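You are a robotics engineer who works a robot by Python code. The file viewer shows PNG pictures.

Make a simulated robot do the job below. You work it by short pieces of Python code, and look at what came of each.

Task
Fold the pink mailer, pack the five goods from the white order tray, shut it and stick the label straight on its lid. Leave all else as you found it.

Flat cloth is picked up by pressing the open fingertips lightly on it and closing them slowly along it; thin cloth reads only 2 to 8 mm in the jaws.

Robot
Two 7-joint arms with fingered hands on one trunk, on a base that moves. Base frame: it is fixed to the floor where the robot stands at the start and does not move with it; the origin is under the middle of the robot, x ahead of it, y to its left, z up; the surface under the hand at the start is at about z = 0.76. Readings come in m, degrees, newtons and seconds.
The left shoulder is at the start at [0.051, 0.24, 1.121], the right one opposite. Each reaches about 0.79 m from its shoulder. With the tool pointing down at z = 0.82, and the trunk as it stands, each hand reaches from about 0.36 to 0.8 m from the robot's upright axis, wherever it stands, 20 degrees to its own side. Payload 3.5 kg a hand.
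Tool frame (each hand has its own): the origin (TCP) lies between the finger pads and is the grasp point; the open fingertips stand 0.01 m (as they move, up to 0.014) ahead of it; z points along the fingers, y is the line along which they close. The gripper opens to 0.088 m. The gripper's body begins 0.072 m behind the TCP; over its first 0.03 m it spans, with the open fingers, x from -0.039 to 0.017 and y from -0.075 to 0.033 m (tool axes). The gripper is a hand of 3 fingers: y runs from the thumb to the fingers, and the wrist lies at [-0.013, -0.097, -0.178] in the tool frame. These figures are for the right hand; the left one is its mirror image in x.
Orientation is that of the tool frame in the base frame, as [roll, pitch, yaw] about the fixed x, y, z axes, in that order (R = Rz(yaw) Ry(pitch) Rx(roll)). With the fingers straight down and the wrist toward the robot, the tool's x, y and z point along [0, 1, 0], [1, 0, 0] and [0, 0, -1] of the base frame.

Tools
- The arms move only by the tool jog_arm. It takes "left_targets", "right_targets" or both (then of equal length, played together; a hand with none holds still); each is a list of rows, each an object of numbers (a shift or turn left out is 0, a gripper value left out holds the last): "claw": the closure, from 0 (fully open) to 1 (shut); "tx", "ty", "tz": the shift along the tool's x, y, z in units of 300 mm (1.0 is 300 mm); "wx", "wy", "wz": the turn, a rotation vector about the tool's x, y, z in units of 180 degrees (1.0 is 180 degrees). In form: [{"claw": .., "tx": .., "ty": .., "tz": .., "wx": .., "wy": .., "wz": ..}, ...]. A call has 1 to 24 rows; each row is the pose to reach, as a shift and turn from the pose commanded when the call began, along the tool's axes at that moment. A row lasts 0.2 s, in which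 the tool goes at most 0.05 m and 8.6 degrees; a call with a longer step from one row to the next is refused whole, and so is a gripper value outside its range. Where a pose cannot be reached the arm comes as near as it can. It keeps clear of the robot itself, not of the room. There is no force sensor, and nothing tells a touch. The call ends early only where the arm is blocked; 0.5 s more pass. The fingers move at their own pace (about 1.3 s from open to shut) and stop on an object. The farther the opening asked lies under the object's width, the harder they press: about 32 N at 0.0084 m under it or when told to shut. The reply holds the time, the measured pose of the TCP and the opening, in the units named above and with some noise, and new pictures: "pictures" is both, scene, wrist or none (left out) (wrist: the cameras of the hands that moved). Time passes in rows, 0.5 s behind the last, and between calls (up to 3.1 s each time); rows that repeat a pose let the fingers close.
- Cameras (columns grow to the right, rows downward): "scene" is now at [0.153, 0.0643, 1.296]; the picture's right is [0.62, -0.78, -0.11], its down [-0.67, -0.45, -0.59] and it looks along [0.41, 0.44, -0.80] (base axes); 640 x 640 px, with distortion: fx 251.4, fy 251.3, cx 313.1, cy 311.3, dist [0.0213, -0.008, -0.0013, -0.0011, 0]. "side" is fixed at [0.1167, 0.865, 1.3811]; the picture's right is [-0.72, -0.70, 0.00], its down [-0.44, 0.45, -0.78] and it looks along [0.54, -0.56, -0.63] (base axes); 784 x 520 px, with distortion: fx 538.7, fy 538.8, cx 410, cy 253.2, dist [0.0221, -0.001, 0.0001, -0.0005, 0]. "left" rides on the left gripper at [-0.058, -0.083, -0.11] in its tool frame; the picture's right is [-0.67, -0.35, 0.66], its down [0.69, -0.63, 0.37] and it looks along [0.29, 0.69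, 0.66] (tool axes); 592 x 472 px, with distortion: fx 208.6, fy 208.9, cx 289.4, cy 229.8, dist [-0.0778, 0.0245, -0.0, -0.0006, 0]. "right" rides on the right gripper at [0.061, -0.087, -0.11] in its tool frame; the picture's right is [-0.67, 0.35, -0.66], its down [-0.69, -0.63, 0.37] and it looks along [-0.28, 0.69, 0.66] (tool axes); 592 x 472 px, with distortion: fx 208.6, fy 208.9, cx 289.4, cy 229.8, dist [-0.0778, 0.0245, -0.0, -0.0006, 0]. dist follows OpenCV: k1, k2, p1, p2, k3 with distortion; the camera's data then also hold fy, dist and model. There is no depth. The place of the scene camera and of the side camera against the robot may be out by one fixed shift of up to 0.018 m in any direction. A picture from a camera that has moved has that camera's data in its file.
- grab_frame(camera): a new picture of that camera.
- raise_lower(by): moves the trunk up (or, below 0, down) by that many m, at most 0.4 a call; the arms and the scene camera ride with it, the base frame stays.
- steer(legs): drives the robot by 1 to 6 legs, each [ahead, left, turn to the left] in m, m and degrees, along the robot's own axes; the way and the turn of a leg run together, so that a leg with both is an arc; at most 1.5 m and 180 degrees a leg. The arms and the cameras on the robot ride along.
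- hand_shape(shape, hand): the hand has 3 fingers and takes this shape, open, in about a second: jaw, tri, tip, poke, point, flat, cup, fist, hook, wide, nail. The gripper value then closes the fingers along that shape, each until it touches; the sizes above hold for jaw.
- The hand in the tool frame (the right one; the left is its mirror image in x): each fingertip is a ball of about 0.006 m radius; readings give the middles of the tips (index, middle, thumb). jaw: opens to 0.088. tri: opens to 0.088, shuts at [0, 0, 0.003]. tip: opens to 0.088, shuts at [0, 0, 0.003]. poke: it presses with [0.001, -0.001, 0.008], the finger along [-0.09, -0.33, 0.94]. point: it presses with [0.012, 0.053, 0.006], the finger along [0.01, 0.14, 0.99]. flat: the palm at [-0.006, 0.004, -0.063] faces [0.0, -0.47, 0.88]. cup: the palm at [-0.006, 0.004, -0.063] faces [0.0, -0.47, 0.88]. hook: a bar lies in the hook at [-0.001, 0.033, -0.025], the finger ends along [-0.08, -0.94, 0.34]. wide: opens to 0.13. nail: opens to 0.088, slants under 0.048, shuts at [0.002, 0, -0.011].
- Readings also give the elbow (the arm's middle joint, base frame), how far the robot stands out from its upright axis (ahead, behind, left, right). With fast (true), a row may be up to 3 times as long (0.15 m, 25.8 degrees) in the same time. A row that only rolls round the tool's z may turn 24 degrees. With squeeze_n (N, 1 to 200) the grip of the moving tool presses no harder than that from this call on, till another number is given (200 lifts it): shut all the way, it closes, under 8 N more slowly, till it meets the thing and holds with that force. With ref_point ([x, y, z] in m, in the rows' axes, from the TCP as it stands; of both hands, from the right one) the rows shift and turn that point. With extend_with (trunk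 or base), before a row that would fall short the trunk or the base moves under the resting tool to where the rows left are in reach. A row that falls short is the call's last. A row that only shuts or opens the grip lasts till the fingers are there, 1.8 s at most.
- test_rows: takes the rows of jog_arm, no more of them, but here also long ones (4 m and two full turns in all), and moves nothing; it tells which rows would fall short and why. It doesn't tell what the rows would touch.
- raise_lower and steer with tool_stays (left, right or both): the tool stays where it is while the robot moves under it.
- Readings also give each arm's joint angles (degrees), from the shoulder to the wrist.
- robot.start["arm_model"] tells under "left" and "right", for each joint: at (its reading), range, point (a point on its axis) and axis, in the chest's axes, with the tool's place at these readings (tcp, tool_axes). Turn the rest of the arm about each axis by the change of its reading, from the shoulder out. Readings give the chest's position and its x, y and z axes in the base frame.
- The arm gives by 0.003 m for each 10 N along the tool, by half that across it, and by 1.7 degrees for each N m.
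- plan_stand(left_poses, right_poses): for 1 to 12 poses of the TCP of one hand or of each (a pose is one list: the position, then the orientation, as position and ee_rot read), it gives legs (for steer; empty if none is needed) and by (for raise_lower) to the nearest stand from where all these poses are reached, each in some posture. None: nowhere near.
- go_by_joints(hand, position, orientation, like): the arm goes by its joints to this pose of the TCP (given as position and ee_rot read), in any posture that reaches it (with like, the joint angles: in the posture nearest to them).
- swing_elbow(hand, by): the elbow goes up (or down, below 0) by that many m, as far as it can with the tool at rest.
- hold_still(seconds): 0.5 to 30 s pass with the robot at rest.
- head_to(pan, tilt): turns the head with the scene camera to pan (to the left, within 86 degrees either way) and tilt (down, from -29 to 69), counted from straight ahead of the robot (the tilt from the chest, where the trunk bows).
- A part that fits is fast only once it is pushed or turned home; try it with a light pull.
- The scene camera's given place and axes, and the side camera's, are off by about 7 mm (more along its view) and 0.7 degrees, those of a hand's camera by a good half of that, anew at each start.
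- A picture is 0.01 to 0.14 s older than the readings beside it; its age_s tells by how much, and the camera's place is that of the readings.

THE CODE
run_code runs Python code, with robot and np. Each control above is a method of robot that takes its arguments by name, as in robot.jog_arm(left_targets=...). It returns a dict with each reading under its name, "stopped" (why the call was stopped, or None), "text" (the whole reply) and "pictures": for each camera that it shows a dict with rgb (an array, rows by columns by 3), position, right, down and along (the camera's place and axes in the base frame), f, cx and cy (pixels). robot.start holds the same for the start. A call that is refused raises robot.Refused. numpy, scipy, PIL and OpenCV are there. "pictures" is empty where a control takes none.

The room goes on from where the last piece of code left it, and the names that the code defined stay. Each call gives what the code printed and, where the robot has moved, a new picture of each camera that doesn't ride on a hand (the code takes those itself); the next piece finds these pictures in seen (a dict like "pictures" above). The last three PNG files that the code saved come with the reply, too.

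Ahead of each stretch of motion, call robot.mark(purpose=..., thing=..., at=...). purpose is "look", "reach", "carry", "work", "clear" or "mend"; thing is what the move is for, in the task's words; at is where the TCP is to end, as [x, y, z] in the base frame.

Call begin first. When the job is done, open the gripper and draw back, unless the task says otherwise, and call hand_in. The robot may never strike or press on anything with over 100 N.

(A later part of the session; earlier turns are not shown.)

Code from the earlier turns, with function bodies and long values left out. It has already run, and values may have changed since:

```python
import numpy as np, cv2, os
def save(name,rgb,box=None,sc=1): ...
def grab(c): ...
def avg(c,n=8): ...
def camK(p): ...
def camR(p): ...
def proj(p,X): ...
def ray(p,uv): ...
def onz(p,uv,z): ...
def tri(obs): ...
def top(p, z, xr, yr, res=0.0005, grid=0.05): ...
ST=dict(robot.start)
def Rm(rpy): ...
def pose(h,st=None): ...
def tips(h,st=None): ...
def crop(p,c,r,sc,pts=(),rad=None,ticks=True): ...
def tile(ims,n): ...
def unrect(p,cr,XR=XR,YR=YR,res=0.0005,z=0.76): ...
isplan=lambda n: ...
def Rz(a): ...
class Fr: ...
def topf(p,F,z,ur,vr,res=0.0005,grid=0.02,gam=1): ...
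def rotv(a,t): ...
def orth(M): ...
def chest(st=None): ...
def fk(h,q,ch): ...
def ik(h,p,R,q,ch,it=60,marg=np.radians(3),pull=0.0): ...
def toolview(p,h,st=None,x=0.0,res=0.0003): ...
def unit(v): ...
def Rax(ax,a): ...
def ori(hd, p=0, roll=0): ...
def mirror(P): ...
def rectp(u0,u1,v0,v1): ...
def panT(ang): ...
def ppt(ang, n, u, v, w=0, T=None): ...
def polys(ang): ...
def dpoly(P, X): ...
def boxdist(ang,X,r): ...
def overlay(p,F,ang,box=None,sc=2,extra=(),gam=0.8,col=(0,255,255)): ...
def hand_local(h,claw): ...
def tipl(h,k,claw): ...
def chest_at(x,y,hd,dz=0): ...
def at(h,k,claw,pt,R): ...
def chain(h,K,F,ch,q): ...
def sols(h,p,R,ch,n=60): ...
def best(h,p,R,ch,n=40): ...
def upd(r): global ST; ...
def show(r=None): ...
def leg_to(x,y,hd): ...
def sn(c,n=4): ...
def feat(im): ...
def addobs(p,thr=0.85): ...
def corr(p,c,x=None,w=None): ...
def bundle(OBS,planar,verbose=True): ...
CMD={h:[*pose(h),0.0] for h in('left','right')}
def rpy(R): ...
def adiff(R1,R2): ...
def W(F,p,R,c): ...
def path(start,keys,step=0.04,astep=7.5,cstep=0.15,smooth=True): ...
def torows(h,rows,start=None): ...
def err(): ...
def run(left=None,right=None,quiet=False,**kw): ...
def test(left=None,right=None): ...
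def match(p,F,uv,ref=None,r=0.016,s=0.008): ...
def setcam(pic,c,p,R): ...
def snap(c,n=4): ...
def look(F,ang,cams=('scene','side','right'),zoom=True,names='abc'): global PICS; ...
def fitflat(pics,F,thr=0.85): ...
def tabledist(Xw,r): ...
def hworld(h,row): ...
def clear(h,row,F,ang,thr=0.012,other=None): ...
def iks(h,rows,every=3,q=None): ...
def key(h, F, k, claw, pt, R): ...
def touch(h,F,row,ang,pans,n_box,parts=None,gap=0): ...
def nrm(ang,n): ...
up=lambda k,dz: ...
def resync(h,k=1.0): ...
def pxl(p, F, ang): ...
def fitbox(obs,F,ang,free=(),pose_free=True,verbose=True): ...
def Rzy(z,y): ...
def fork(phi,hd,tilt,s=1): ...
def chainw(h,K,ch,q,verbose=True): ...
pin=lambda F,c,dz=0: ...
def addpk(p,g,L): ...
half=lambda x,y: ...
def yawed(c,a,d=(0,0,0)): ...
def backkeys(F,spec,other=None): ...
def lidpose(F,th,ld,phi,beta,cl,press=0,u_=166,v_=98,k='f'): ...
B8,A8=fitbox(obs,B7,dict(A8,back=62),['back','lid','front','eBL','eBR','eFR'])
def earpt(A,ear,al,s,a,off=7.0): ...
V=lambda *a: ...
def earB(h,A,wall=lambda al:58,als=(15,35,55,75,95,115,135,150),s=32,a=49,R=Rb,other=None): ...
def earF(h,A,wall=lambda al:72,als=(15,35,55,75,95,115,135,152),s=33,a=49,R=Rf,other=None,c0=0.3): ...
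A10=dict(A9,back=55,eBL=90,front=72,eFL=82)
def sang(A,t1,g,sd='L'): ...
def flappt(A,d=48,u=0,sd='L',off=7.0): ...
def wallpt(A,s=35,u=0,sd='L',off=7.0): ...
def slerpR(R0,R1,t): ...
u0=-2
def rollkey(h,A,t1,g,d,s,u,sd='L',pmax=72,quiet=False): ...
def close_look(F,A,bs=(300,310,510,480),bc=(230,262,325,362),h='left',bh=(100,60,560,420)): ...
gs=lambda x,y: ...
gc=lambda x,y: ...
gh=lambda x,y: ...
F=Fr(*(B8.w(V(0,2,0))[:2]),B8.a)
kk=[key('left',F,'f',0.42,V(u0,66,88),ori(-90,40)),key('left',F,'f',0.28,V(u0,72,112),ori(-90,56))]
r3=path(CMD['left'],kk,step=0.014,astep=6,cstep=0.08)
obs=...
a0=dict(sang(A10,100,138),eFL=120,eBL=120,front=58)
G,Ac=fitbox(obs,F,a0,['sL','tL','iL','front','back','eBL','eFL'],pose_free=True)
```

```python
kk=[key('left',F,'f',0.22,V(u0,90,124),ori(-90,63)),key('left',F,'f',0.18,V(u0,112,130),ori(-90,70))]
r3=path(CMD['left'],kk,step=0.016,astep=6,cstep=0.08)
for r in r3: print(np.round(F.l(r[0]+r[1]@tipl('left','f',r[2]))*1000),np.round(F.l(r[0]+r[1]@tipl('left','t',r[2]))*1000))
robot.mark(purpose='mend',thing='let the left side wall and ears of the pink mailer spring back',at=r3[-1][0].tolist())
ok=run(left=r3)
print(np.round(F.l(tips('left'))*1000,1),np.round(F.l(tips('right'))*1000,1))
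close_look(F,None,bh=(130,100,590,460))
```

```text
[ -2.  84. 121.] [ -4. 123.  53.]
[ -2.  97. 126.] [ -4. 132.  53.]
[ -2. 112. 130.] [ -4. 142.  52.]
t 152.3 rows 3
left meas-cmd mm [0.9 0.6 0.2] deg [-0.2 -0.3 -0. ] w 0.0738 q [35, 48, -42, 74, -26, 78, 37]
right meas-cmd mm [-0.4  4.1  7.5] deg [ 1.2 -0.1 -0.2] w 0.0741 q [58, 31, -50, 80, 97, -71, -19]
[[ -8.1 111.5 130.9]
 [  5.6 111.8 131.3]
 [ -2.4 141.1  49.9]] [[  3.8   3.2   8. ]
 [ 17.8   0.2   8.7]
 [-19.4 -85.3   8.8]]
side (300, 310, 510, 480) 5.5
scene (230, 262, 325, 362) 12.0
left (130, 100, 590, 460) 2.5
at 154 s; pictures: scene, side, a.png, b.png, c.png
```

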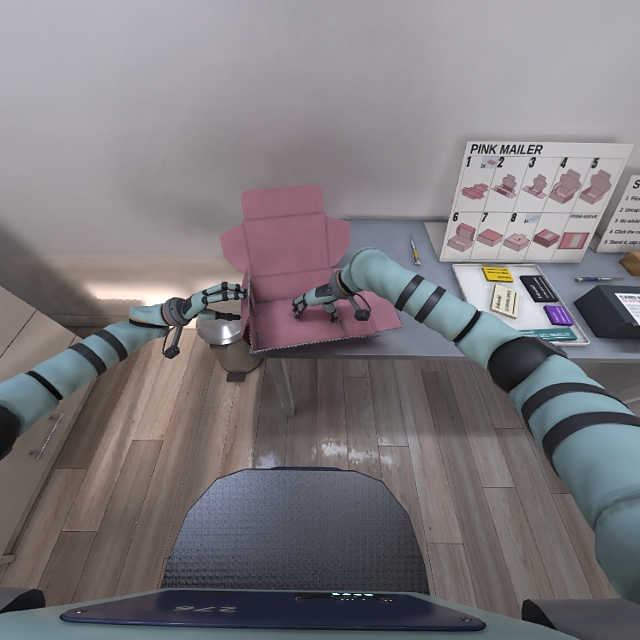

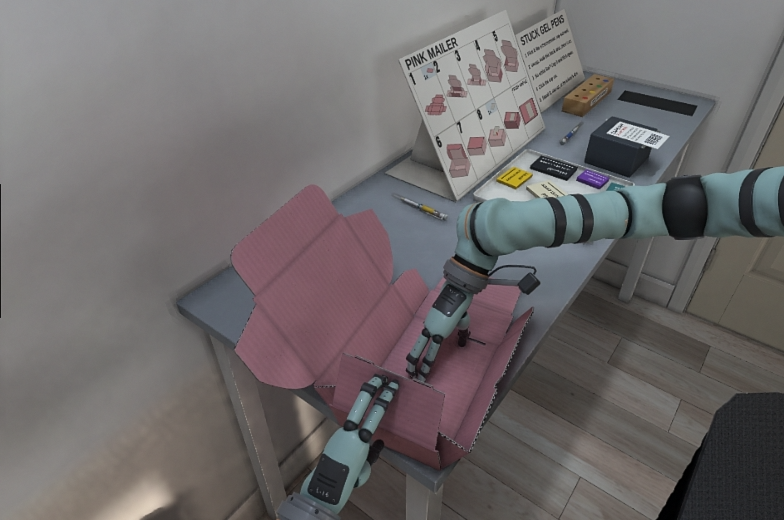

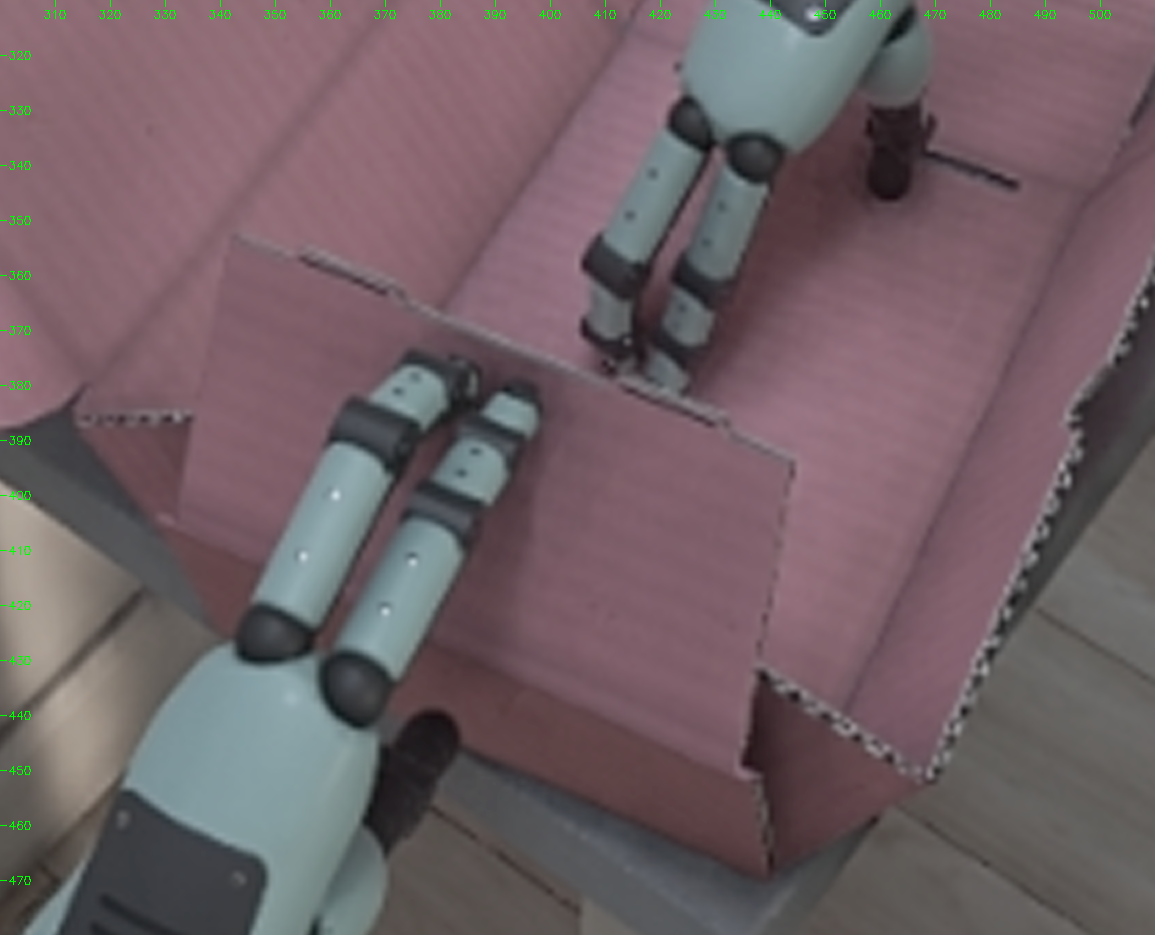

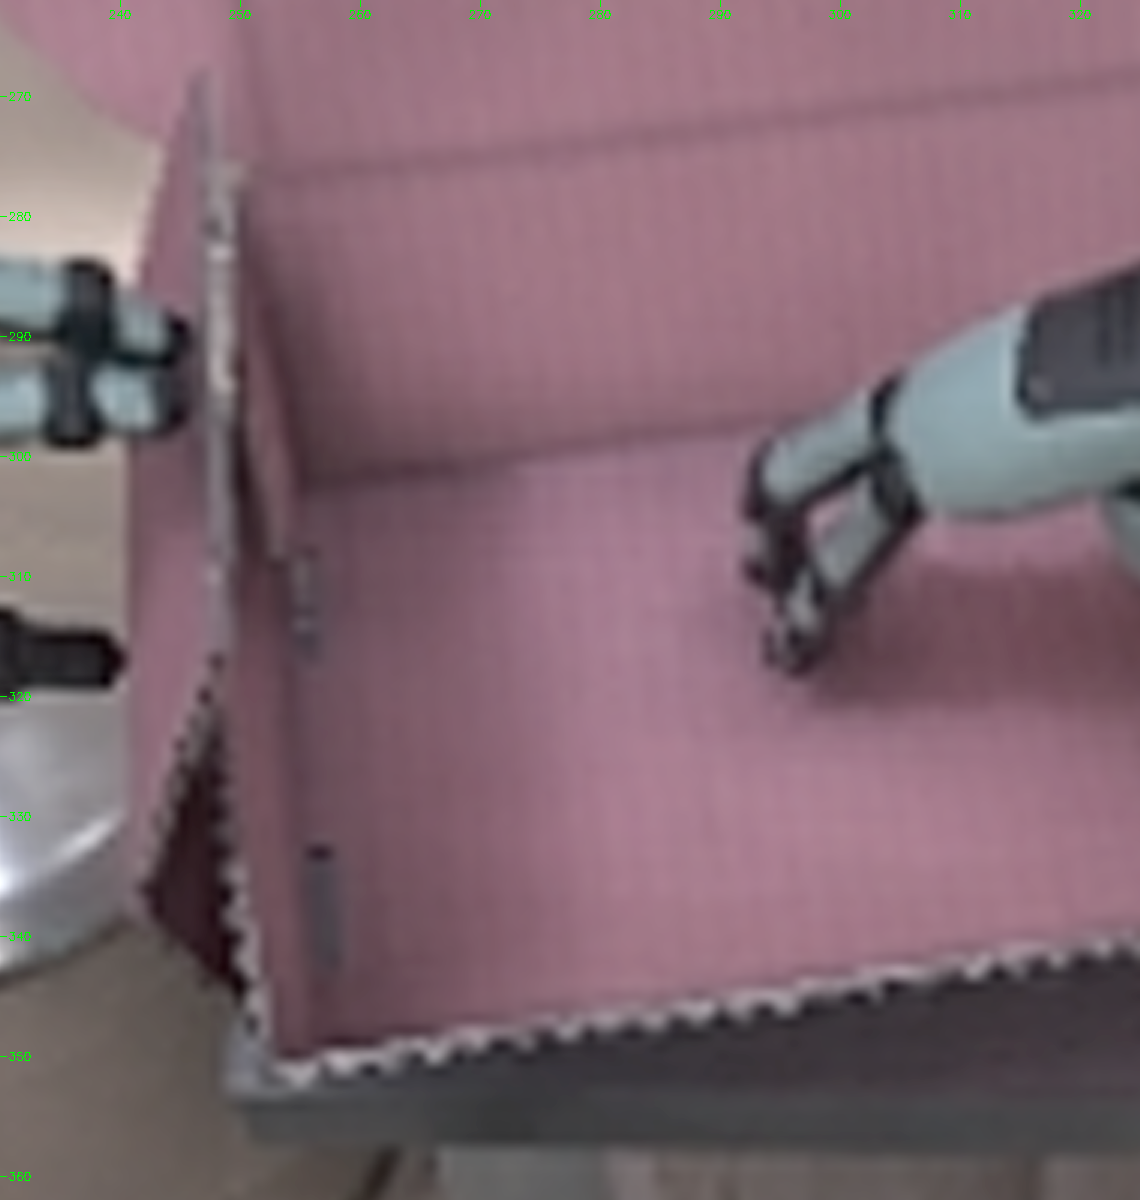

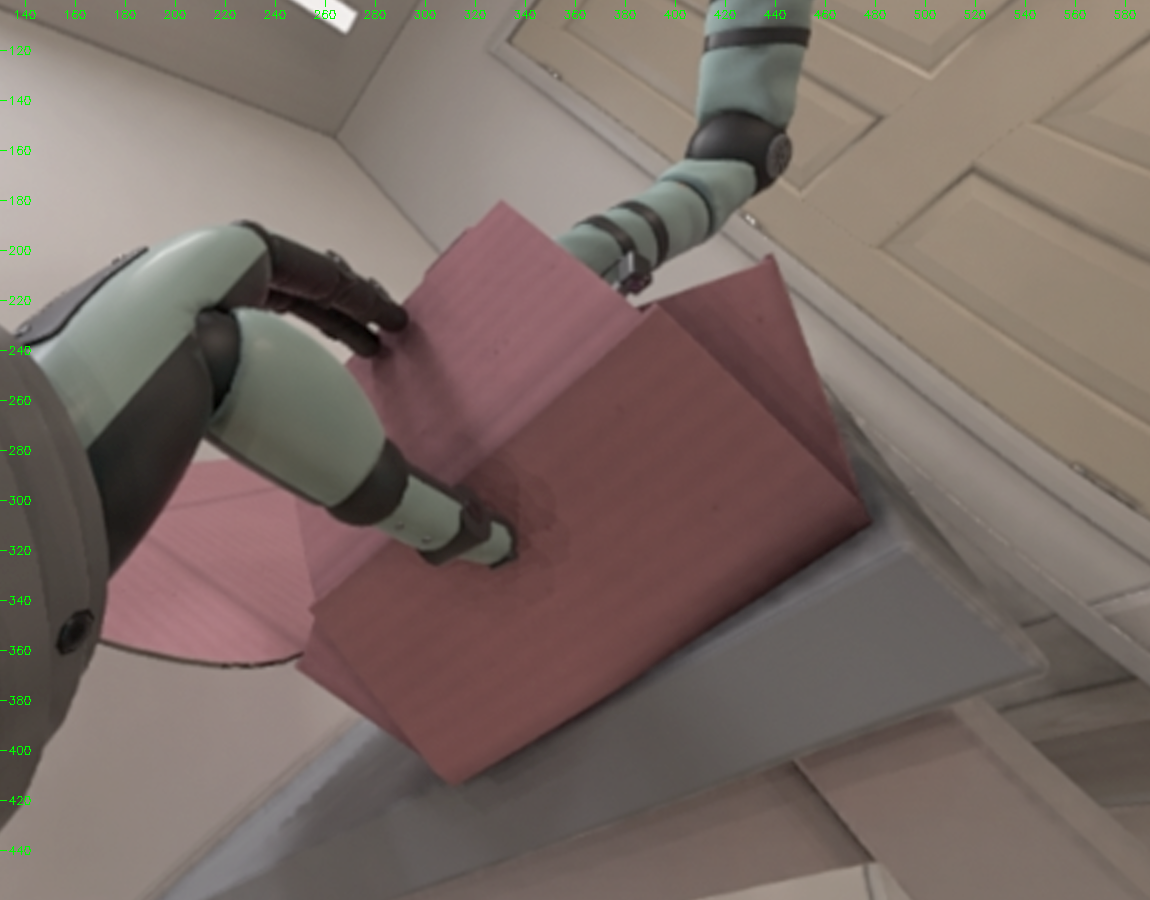

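```python
gh=lambda x,y:np.array([130+x/2.5,100+y/2.5])
obs=addpk(PICS['side'],gs,[((232,234),'iL',(64,252)),((795,462),'iL',(-64,252)),((757,778),'sL',(-70.5,178.5,-1)),((160,515),'sL',(70.5,178.5,-1)),((770,880),'sL',(-70.5,109.5,-1)),((932,783),'front',(-138.5,107)),((75,420),'back',(138.5,107))])
obs+=addpk(PICS['scene'],gc,[((205,70),'iL',(64,252)),((218,660),'iL',(-64,252)),((268,1083),'front',(-138.5,107))])
obs+=addpk(PICS['left'],gh,[((657,304),'sL',(-70.5,178.5,-1)),((310,608),'sL',(70.5,178.5,-1)),((872,522),'sL',(-70.5,109.5,-1)),((453,786),'sL',(70.5,109.5,-1)),((772,254),'front',(-138.5,107)),((296,668),'back',(138.5,107)),((501,200),'iL',(-64,252))])
a0=dict(sang(A10,76,112),eFL=93,eBL=93,front=58)
G,Ac=fitbox(obs,F,a0,['sL','tL','iL','front','back'],pose_free=True)
print(np.round(G.l(F.o)*1000,1))
A12=dict(Ac,back=53)
look(F,A12,['scene','side'],names='ab')
ch=chest()
for hd in(-30,-45,-60):
    k=W(F,V(-8,20,3),ori(hd,0),0.05)
    print(hd,clear('left',k,F,A12,0.02),{s:np.round(v[1]).tolist() for s,v in best('left',k[0],k[1],ch,30).items()})
for k in [key('right',F,'f',0.3,V(-105,-160,30),fork(92,90,16)),key('right',F,'t',0.3,V(104,-160,22),fork(95,90,20)),key('right',F,'t',0.7,V(59,-68,44),fork(68,90,13))]:
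    print(clear('right',k,F,A12,0.012),{s:np.round(v[1]).tolist() for s,v in best('right',k[0],k[1],ch,30).items()})
```

```text
pose [  94.9 -110.8] 10.89 {'sL': 76.7, 'tL': 33.9, 'iL': 0.7, 'front': 61.7, 'back': 55.4} res [0.8, 0.7, 1.0, 1.1, 0.6, 0.4, 0.7, 1.2, 0.9, 0.2, 2.2, 1.5, 0.4, 0.2, 0.9, 0.6, 0.6]
[-0.2 -1.3  0. ]
-30 idx/floor -7, mid/floor -6, thb/floor -6, thb/front 14, flange/iL 1, wrist/iL -7, idx/table -5, mid/table -6, thb/table -4 {np.float64(-1.0): [56.0, 35.0, -62.0, 102.0, 49.0, -81.0, 80.0], np.float64(1.0): [31.0, 7.0, -25.0, 101.0, 157.0, 96.0, 168.0]}
-45 idx/floor -7, mid/floor -6, thb/floor -6, flange/iL -10, wrist/iL -16, idx/table -5, mid/table -6, thb/table -4 {np.float64(1.0): [62.0, 41.0, -69.0, 101.0, -161.0, 65.0, -152.0], np.float64(-1.0): [97.0, 40.0, -114.0, 101.0, 42.0, -39.0, 99.0]}
-60 idx/floor -7, mid/floor -6, thb/floor -6, cam/iL 15, flange/iL -17, wrist/iL -22, idx/table -5, mid/table -6, thb/table -4 {np.float64(-1.0): [55.0, 38.0, -57.0, 97.0, 65.0, -63.0, 33.0], np.float64(1.0): [43.0, 27.0, -38.0, 96.0, -161.0, 78.0, 160.0]}
idx/eFR -3, mid/eFR -1 {np.float64(1.0): [10.0, 51.0, -27.0, 100.0, -55.0, 39.0, 151.0], np.float64(-1.0): [3.0, 27.0, -2.0, 100.0, 119.0, -67.0, 16.0]}
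thb/eBR 7 {}
idx/back -6, mid/back -2, idx/lid 8, idx/eBR -9, mid/eBR -3, palm/eBR -12, idx/wR 9, palm/wR 12, mid/table 10 {np.float64(1.0): [55.0, 33.0, -54.0, 60.0, -61.0, 34.0, -169.0], np.float64(-1.0): [61.0, 37.0, -68.0, 61.0, 158.0, -28.0, 14.0]}
at 158 s; pictures: a.png, b.png
```

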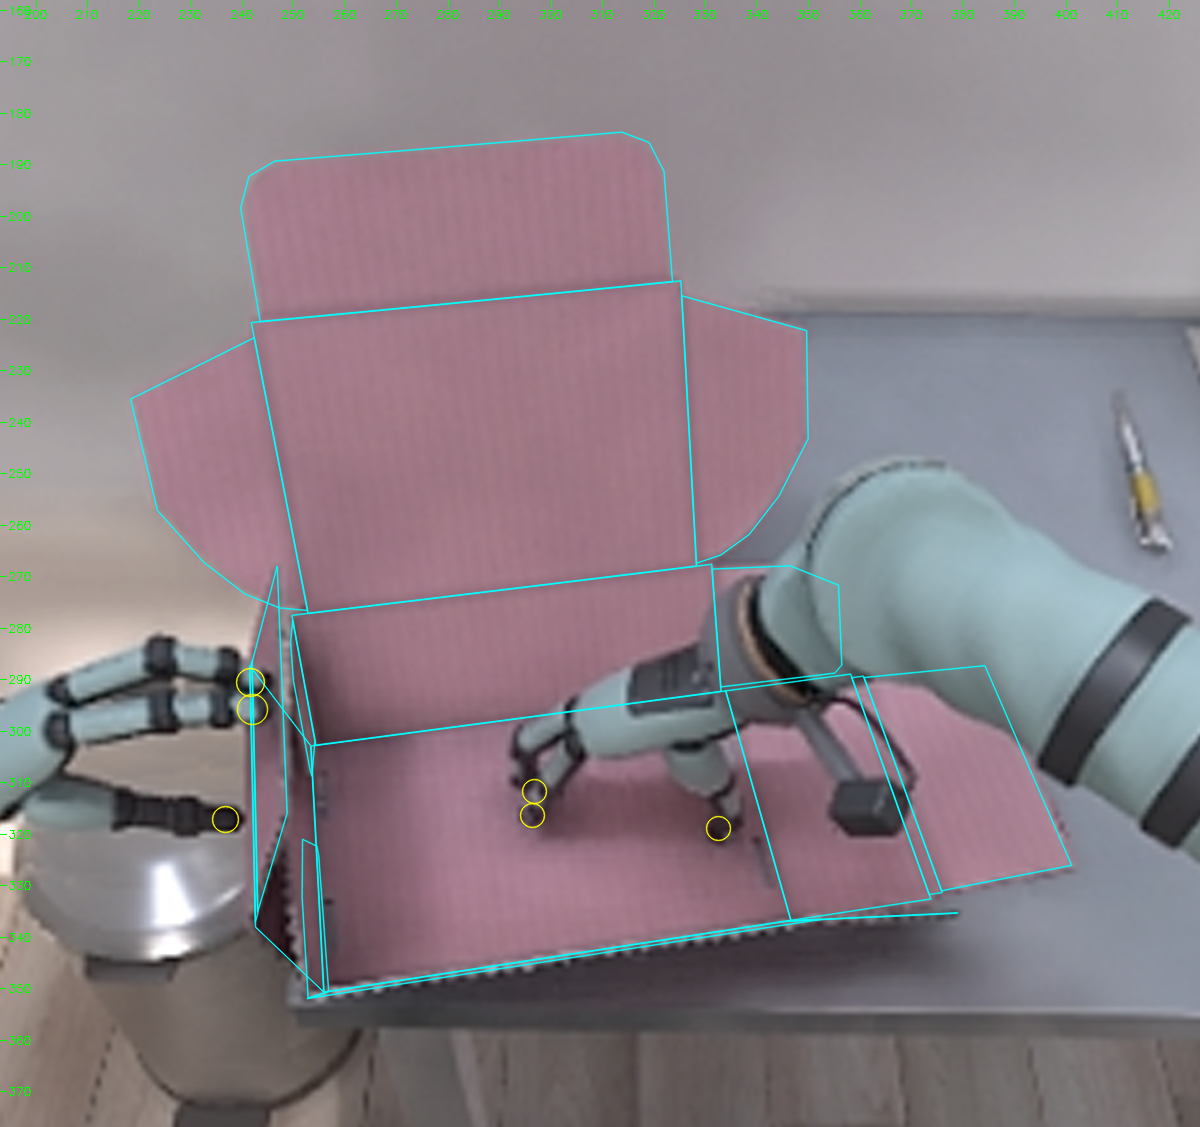

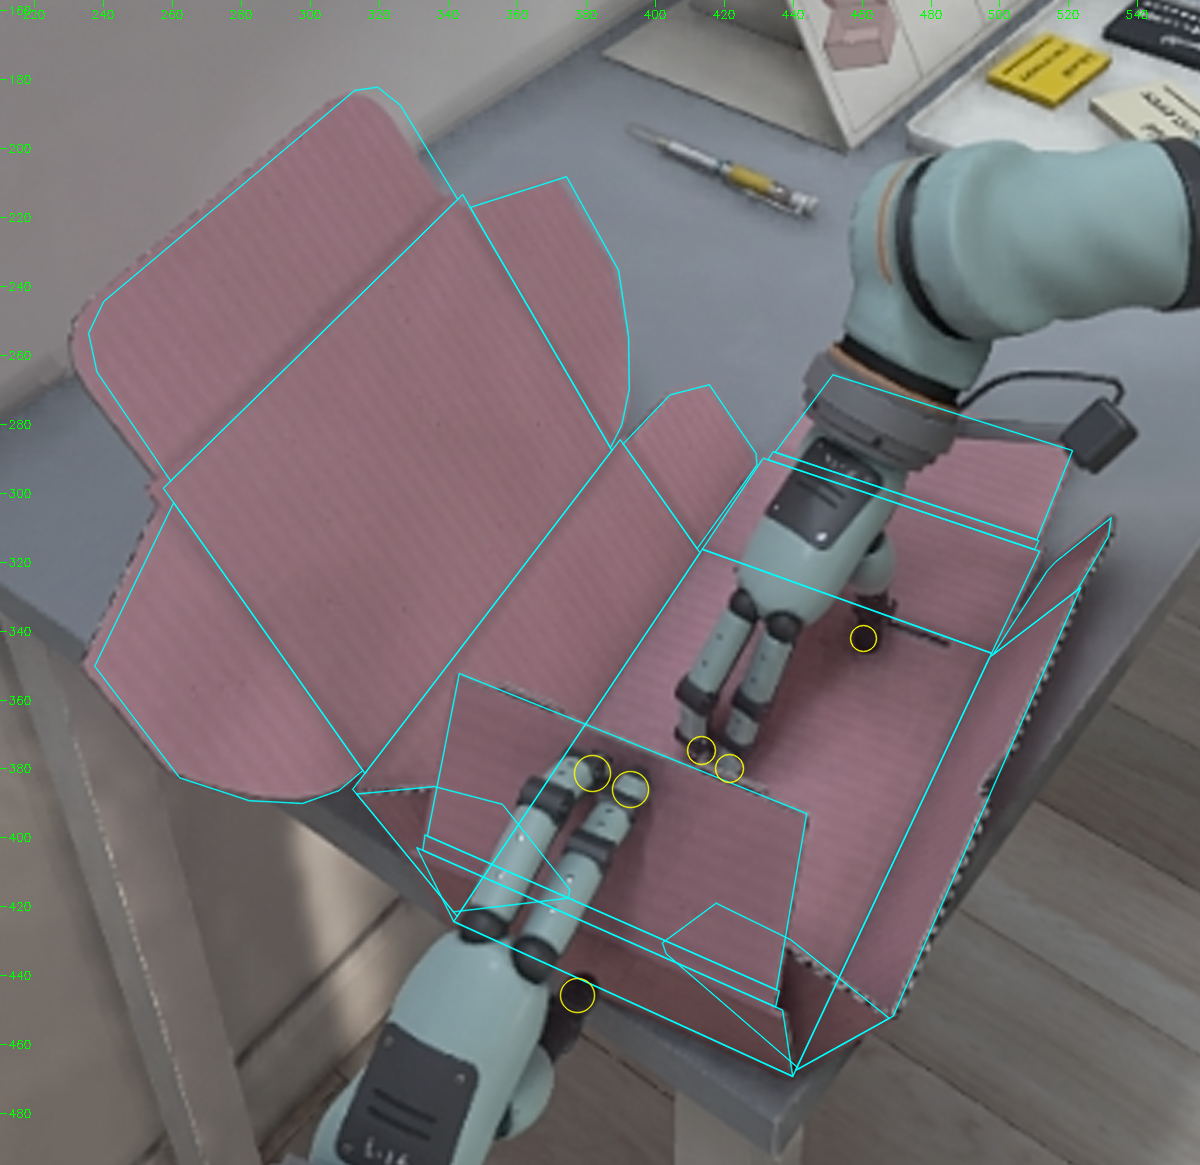

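```python
F=Fr(*((F.o[:2]+G.o[:2])/2),(F.a+G.a)/2);B10=F
A12.update(back=52,front=60,eFL=93,eBL=93,sL=76,tL=34,iL=0)
holdL=W(F,V(-4,20,3.5),ori(-80,-10),1.0)
print('hold',clear('left',holdL,F,A12,0.025))
kL=[key('left',F,'f',0.45,V(u0,128,160),ori(-90,52)),W(F,V(-4,95,178),ori(-88,28),0.85),W(F,V(-4,45,140),ori(-84,4),1.0),up(holdL,0.06),up(holdL,0.018)+(0.03,),holdL+(0.012,)]
rL=path(CMD['left'],kL)
for i,r in enumerate(rL): print('L',i,np.round(F.l(r[0])*1000),round(r[2],2),clear('left',r,F,A12,0.012))
q=iks('left',rL,3)
Rf=fork(94,86,16)
c0=CMD['right']
kR=[(c0[0]+[0,0,0.03],c0[1],0.15,0.03),W(F,V(-30,-130,85),slerpR(ori(72,0),Rf,0.25),0.3),key('right',F,'f',0.3,V(-75,-198,70),slerpR(ori(72,0),Rf,0.75)),key('right',F,'f',0.3,V(-112,-194,34),Rf),key('right',F,'f',0.3,earpt(A12,'eFR',-5,33,52,24)+V(0,0,8),Rf)+(0.025,)]
rR=path(CMD['right'],kR)
n=max(len(rL),len(rR))
for i,r in enumerate(rR): print('R',i,np.round(F.l(r[0])*1000),round(r[2],2),clear('right',r,F,A12,0.012,other=rL[min(i,len(rL)-1)]))
kE=earF('right',A12,wall=lambda al:np.interp(al,[0,35,90,142],[62,80,84,87]),als=(10,32,55,75,95,115,131,143),R=Rf,other=holdL)
rE=path(rR[-1],kE)
q=iks('right',rR+rE,3)
t=test(left=rL,right=rR+rE)
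```

```text
hold idx/floor -6, mid/floor -7, thb/floor -6, cam/iL 5, flange/iL 7, wrist/iL 1, idx/table -6, mid/table -6, thb/table -4
L 0 [ -4. 142. 113.] 0.29 
L 1 [ -4. 148. 131.] 0.4 
L 2 [ -4. 146. 147.] 0.52 
L 3 [ -4. 130. 163.] 0.66 
L 4 [ -4. 108. 175.] 0.79 
L 5 [ -4.  90. 178.] 0.87 
L 6 [ -4.  75. 171.] 0.93 
L 7 [ -4.  59. 157.] 0.98 
L 8 [ -4.  45. 140.] 1.0 
L 9 [ -4.  29. 107.] 1.0 
L 10 [-4. 20. 65.] 1.0 
L 11 [-4. 20. 33.] 1.0 
L 12 [-4. 20. 13.] 1.0 idx/floor 1, mid/floor 1, thb/floor 3, cam/iL 5, flange/iL 10, wrist/iL 9, idx/table 3, mid/table 3, thb/table 5
L 13 [-4. 20.  3.] 1.0 idx/floor -6, mid/floor -7, thb/floor -6, cam/iL 5, flange/iL 7, wrist/iL 1, idx/table -6, mid/table -6, thb/table -4
  ik 0 0.1 [35, 56, -42, 82, -25, 69, 45]
  ik 3 0.0 [50, 72, -52, 101, -31, 45, 76]
  ik 6 0.1 [86, 70, -84, 106, -55, 30, 121]
  ik 9 0.0 [107, 50, -110, 98, -74, 28, 156]
  ik 12 0.0 [101, 37, -117, 87, -78, 25, 164]
  ik 13 0.0 [100, 36, -117, 86, -78, 24, 163]
R 0 [ -6. -48.  33.] 0.15 
R 1 [-10. -61.  54.] 0.21 
R 2 [-19. -91.  73.] 0.27 
R 3 [ -28. -122.   84.] 0.3 
R 4 [ -35. -142.   85.] 0.3 
R 5 [ -45. -160.   83.] 0.3 
R 6 [ -57. -177.   81.] 0.3 
R 7 [ -71. -191.   78.] 0.3 
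R 8 [ -85. -202.   74.] 0.3 
R 9 [ -98. -208.   70.] 0.3 
R 10 [-109. -209.   65.] 0.3 
R 11 [-120. -205.   58.] 0.3 
R 12 [-133. -201.   48.] 0.3 
R 13 [-145. -196.   37.] 0.3 
R 14 [-151. -186.   29.] 0.3 idx/eFR 12
R 15 [-148. -157.   23.] 0.3 idx/eFR 5, mid/eFR 6, mid/table 11
10 [ -82. -156.   32.] 0.3 idx/eFR -2, mid/eFR -2
32 [ -57. -152.   37.] 0.3 idx/eFR -1, mid/eFR 1
55 [ -40. -141.   39.] 0.3 idx/eFR -1, mid/eFR 1
75 [ -29. -126.   39.] 0.3 idx/eFR -2, mid/eFR 2
95 [ -25. -110.   39.] 0.3 idx/eFR -2, mid/eFR 2
115 [-26. -93.  38.] 0.42 thb/front 5, idx/eFR -2, mid/eFR 2, thb/eFR 5
131 [-31. -80.  37.] 0.54 thb/front 3, idx/eFR -2, mid/eFR 2, thb/eFR 4
143 [-37. -72.  36.] 0.64 thb/front 2, idx/eFR -1, mid/eFR 1, thb/eFR 2
  ik 0 0.0 [60, 32, -50, 82, 99, -74, -16]
  ik 3 0.0 [53, 45, -39, 88, 116, -73, -11]
  ik 6 0.0 [40, 52, -31, 89, 129, -68, -11]
  ik 9 0.0 [24, 55, -23, 93, 139, -61, -10]
  ik 12 0.0 [10, 51, -19, 98, 143, -50, -9]
  ik 15 0.0 [4, 45, -22, 101, 139, -39, -10]
  ik 18 0.0 [13, 45, -24, 97, 138, -38, -6]
  ik 21 0.0 [20, 42, -29, 93, 134, -34, -4]
  ik 24 0.0 [24, 39, -35, 94, 128, -27, -2]
  ik 25 0.0 [24, 39, -37, 94, 126, -25, -1]
every row is in reach
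left fingertips at the last pose, as now bent (base frame): [[0.434, 0.478, 0.754], [0.447, 0.484, 0.754], [0.399, 0.554, 0.769]]
right fingertips at the last pose, as now bent (base frame): [[0.439, 0.429, 0.805], [0.442, 0.426, 0.791], [0.351, 0.402, 0.794]]
at 160 s; pictures: scene, side
```

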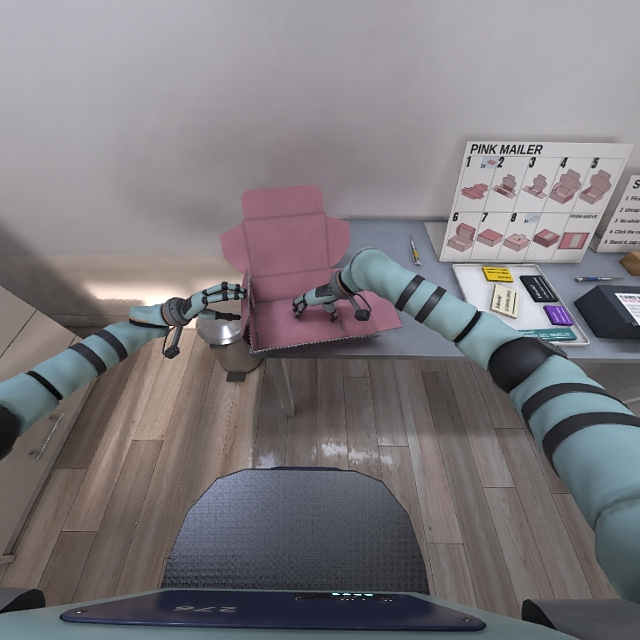

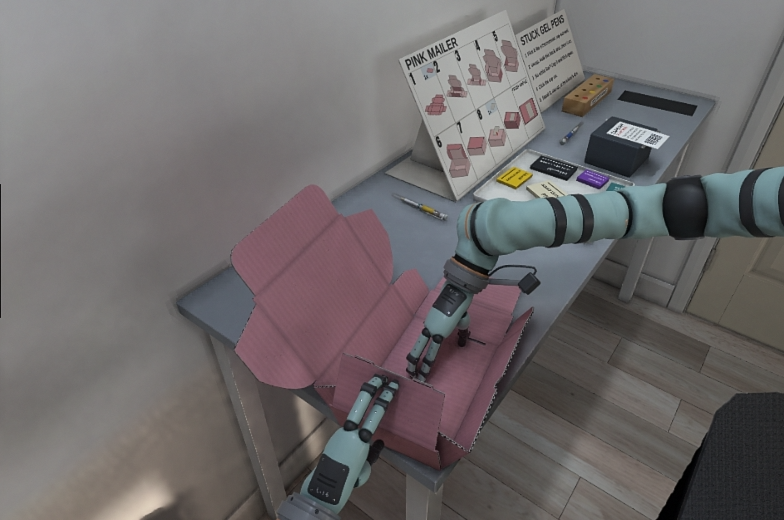

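```python
holdL=W(F,V(-4,10,3.5),ori(-84,-11),1.0)
print('hold',clear('left',holdL,F,A12,0.025))
kL=[key('left',F,'f',0.42,V(u0,122,156),ori(-90,54)),W(F,V(-4,88,170),ori(-88,28),0.85),W(F,V(-4,36,135),ori(-86,4),1.0),up(holdL,0.06),up(holdL,0.018)+(0.03,),holdL+(0.012,)]
rL=path(CMD['left'],kL,step=0.035)
bad=[(i,clear('left',r,F,A12,0.007)) for i,r in enumerate(rL[:-2])];print([b for b in bad if b[1]])
print([(i,clear('right',r,F,A12,0.005,other=rL[min(i,len(rL)-1)])) for i,r in enumerate(rR) if clear('right',r,F,A12,0.005,other=rL[min(i,len(rL)-1)])])
t=test(left=rL,right=rR)
if 'every row' in t['text']:
    robot.mark(purpose='reach',thing='front-right ear of the pink mailer (left hand holds the floor)',at=rR[-1][0].tolist())
    ok=run(left=rL,right=rR)
    print(np.round(F.l(tips('left'))*1000,1),np.round(F.l(tips('right'))*1000,1))
    look(F,A12,['scene','side','right'])
```

```text
hold idx/floor -7, mid/floor -7, thb/floor -6, cam/iL 9, flange/iL 20, wrist/iL 10, idx/table -7, mid/table -7, thb/table -4
[]
[]
every row is in reach
left fingertips at the last pose, as now bent (base frame): [[0.434, 0.468, 0.753], [0.448, 0.472, 0.754], [0.405, 0.546, 0.77]]
right fingertips at the last pose, as now bent (base frame): [[0.38, 0.321, 0.791], [0.383, 0.318, 0.778], [0.292, 0.294, 0.78]]
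t 166.4 rows 16
left meas-cmd mm [ 2.7 -1.4  6.9] deg [ 0.1 -0.3  0.2] w 0.0 q [102, 34, -117, 83, -73, 27, 155]
right meas-cmd mm [0.3 2.8 0.1] deg [-0.   0.3 -0. ] w 0.0626 q [4, 45, -22, 102, 139, -39, -10]
[[-7.7 10.4  9.6]
 [ 6.9  7.4  8.1]
 [ 0.5  6.2  8.8]] [[-110.9 -151.8   29.9]
 [-110.4 -156.5   17.1]
 [-185.  -149.8   18.8]]
at 166 s; pictures: scene, side, a.png, b.png, c.png
```

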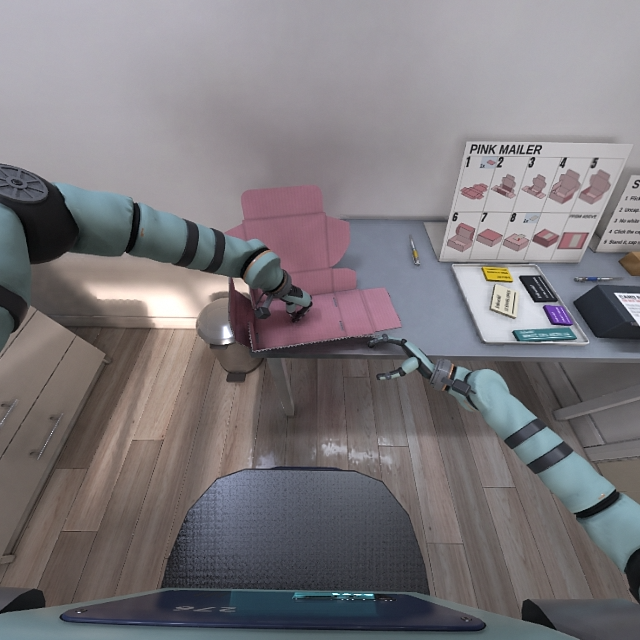

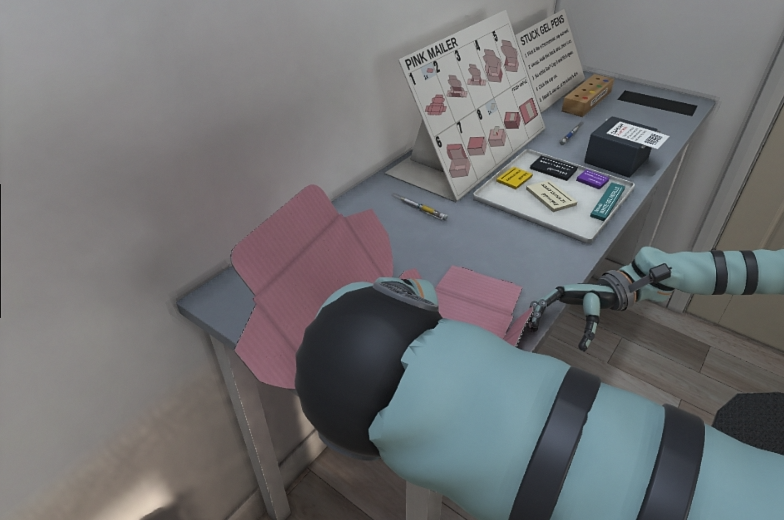

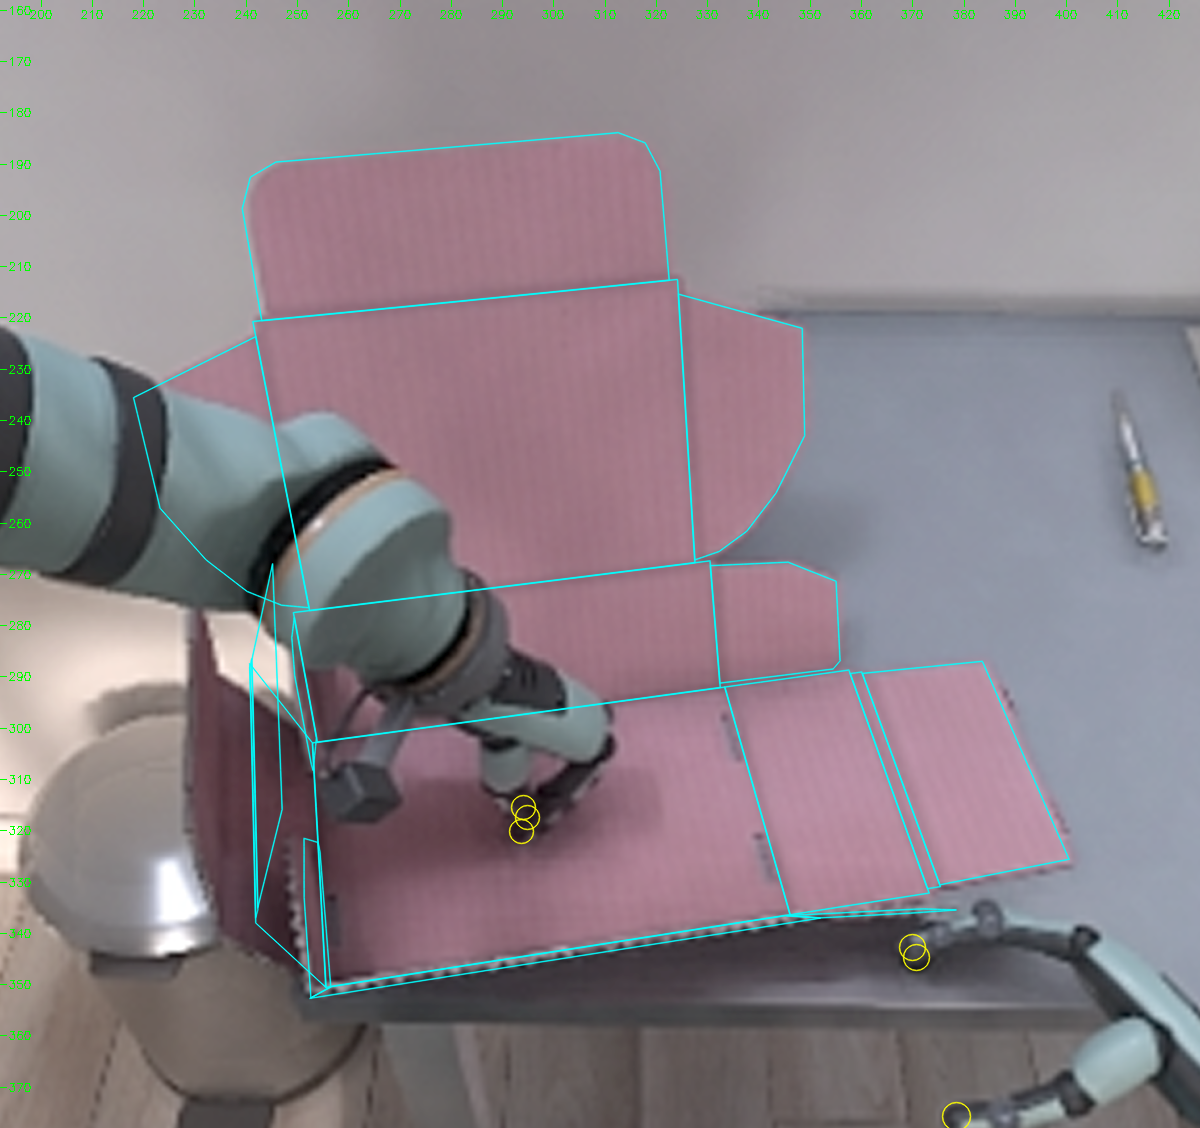

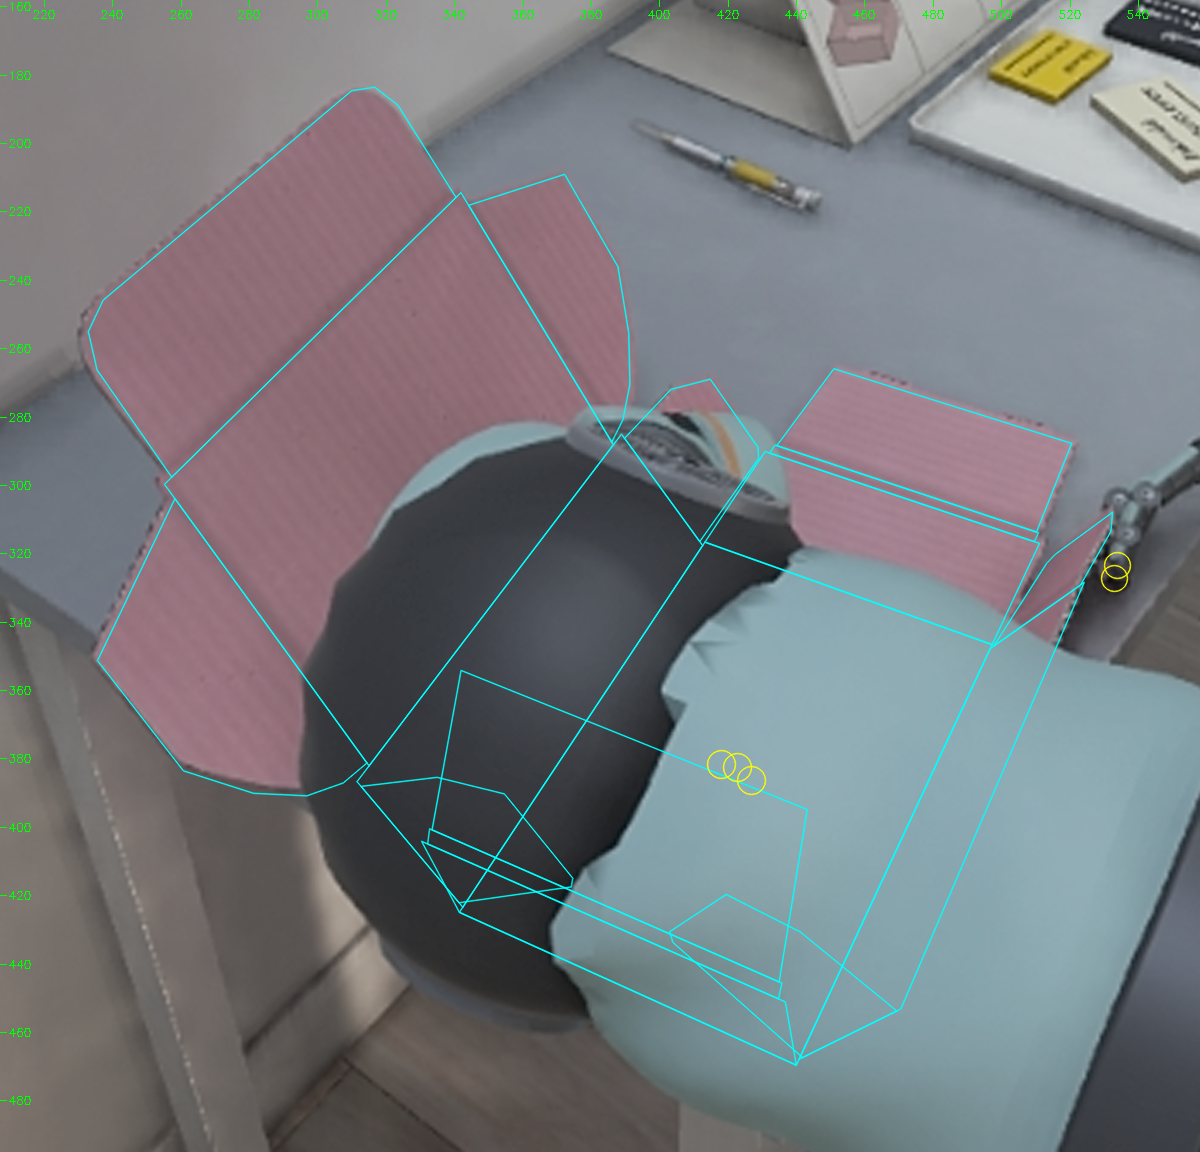

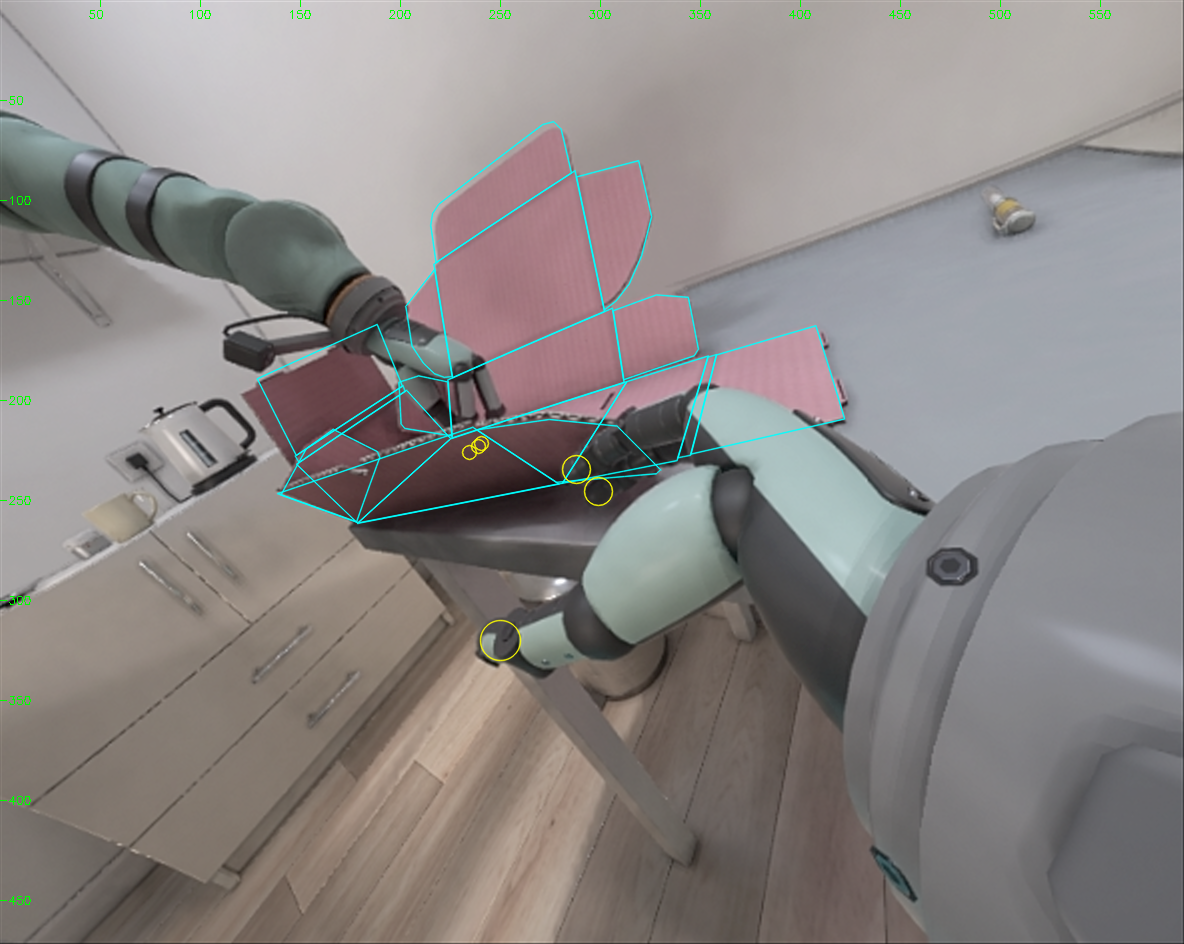

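```python
print([ (k,ST[k]) for k in ST if 'elbow' in k])
resync('right')
A12.update(sL=56,tL=34,front=62,eFL=90)
kE=earF('right',A12,wall=lambda al:np.interp(al,[0,35,90,142],[63,80,84,88]),als=(10,32,55,75,95,115,131,143),R=Rf,other=holdL)
rE=path(CMD['right'],kE)
robot.mark(purpose='work',thing='fold the front-right ear of the pink mailer in',at=rE[-1][0].tolist())
ok=run(right=rE,squeeze_n=10)
Ax=dict(A12,front=88,eFR=143)
print(np.round(F.l(tips('left'))*1000,1),np.round(F.l(tips('right'))*1000,1))
look(F,Ax,['scene','right'])
# next: the back-right ear
def Rback(al): return fork(np.interp(al,[0,30,75],[96,86,70]),np.interp(al,[0,60,110],[72,78,88]),np.interp(al,[0,90],[20,14]))
def earB2(h,A,wall,als,s=32,a=49,other=None):
    ks=[];ear='eBR'
    for al in als:
        R=Rback(al);a2=dict(A,back=wall(al));pt=earpt(a2,ear,al,s,a)
        n=-nrm(a2,'back');d=np.dot(pt-ppt(a2,'back',100,0),n)
        gap=(d*1000+np.interp(al,[90,145],[22,7]))/abs(np.dot(R[:,1],n))
        c=float(np.clip((100-gap)/87,0.3,1))
        if al<=95:c=0.3
        ks.append(key(h,F,'t',c,pt,R)+(0.016,))
        print(al,np.round(pt*1000),round(c,2),clear(h,ks[-1],F,dict(a2,**{ear:al}),0.008,other=other))
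    return ks
A13=dict(A12,front=83,eFR=82)
kR=[key('right',F,'f',0.45,V(-27,-88,40),Rf)+(0.02,),key('right',F,'f',0.3,V(-20,-128,44),Rf)+(0.03,),key('right',F,'f',0.3,V(20,-185,46),fork(95,82,18)),key('right',F,'t',0.3,V(45,-197,40),fork(96,76,20)),key('right',F,'t',0.3,V(104,-196,26),Rback(0)),key('right',F,'t',0.3,earpt(A13,'eBR',2,33,52,15)+V(0,0,4),Rback(0))+(0.025,)]
rR=path(CMD['right'],kR)
for i,r in enumerate(rR): print('R',i,np.round(F.l(r[0])*1000),round(r[2],2),clear('right',r,F,A13,0.010))
kE=earB2('right',A13,lambda al:np.interp(al,[0,40,90,145],[54,64,63,66]),(15,35,55,75,95,115,131,143),other=holdL)
rE=path(rR[-1],kE)
q=iks('right',rR+rE,3)
```

```text
[('left_elbow', [0.263, 0.7305, 1.1453]), ('right_elbow', [0.0415, -0.0202, 0.8942])]
10 [ -81. -156.   32.] 0.3 idx/eFR -2, mid/eFR -2
32 [ -57. -152.   37.] 0.3 idx/eFR -1, mid/eFR 1
55 [ -40. -141.   39.] 0.3 idx/eFR -1, mid/eFR 1
75 [ -29. -126.   39.] 0.3 idx/eFR -2, mid/eFR 2
95 [ -25. -110.   39.] 0.3 idx/eFR -2, mid/eFR 2
115 [-26. -93.  37.] 0.42 thb/front 5, idx/eFR -2, mid/eFR 2, thb/eFR 5
131 [-31. -80.  36.] 0.54 thb/front 3, idx/eFR -2, mid/eFR 2, thb/eFR 4
143 [-37. -72.  35.] 0.64 thb/front 2, idx/eFR -1, mid/eFR 1, thb/eFR 3
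t 168.9 rows 10
left meas-cmd mm [ 3.8 -1.1  6.8] deg [ 0.1 -0.2  0.2] w 0.0 q [102, 34, -117, 83, -73, 27, 155]
right meas-cmd mm [-0.8  0.7  1. ] deg [-0.   0.3 -0. ] w 0.0399 q [24, 39, -37, 95, 126, -24, -1]
[[-5.7  9.5  8.4]
 [ 7.7  8.3  8.2]
 [ 0.7  5.4  9. ]] [[-34.5 -69.3  41.8]
 [-31.5 -73.4  29.1]
 [-82.9 -68.8  34.6]]
R 0 [-57. -83.  39.] 0.49 thb/front 2, idx/eFR -8, mid/eFR -8, thb/eFR 2
R 1 [ -58. -106.   42.] 0.35 thb/front 8, idx/eFR -7, mid/eFR -6, thb/eFR 8
R 2 [ -53. -139.   44.] 0.3 
R 3 [ -30. -175.   44.] 0.3 
R 4 [   4. -189.   45.] 0.3 
R 5 [  43. -198.   46.] 0.3 
R 6 [  82. -205.   47.] 0.3 
R 7 [ 127. -210.   38.] 0.3 
R 8 [ 141. -197.   32.] 0.3 wrist/table 8
R 9 [ 136. -170.   31.] 0.3 thb/eBR -0, wrist/table 7
15 [  83. -156.   31.] 0.3 thb/eBR -2
35 [  65. -151.   40.] 0.3 thb/eBR -0
55 [  52. -141.   46.] 0.3 thb/eBR 0
75 [  44. -126.   50.] 0.3 thb/eBR -0
95 [  41. -110.   52.] 0.3 thb/eBR -0
115 [ 42. -93.  50.] 0.42 idx/back 6, idx/eBR 6, thb/eBR 0
131 [ 46. -80.  47.] 0.54 idx/back 3, mid/back 5, idx/eBR 4, thb/eBR 0
143 [ 52. -72.  45.] 0.65 idx/back -0, mid/back 1, idx/eBR 4, thb/eBR 0
  ik 0 0.0 [24, 39, -35, 94, 127, -26, -1]
  ik 3 0.0 [25, 41, -25, 84, 138, -40, -5]
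  ik 6 0.0 [42, 32, -22, 55, 140, -46, -13]
  ik 9 0.0 [54, 20, -18, 32, 141, -48, -26]
  ik 12 0.0 [46, 34, -37, 60, 132, -31, 9]
  ik 15 0.0 [51, 37, -49, 64, 133, -32, 27]
  ik 18 0.0 [53, 34, -52, 64, 131, -31, 29]
at 170 s; pictures: scene, side, a.png, b.png
```

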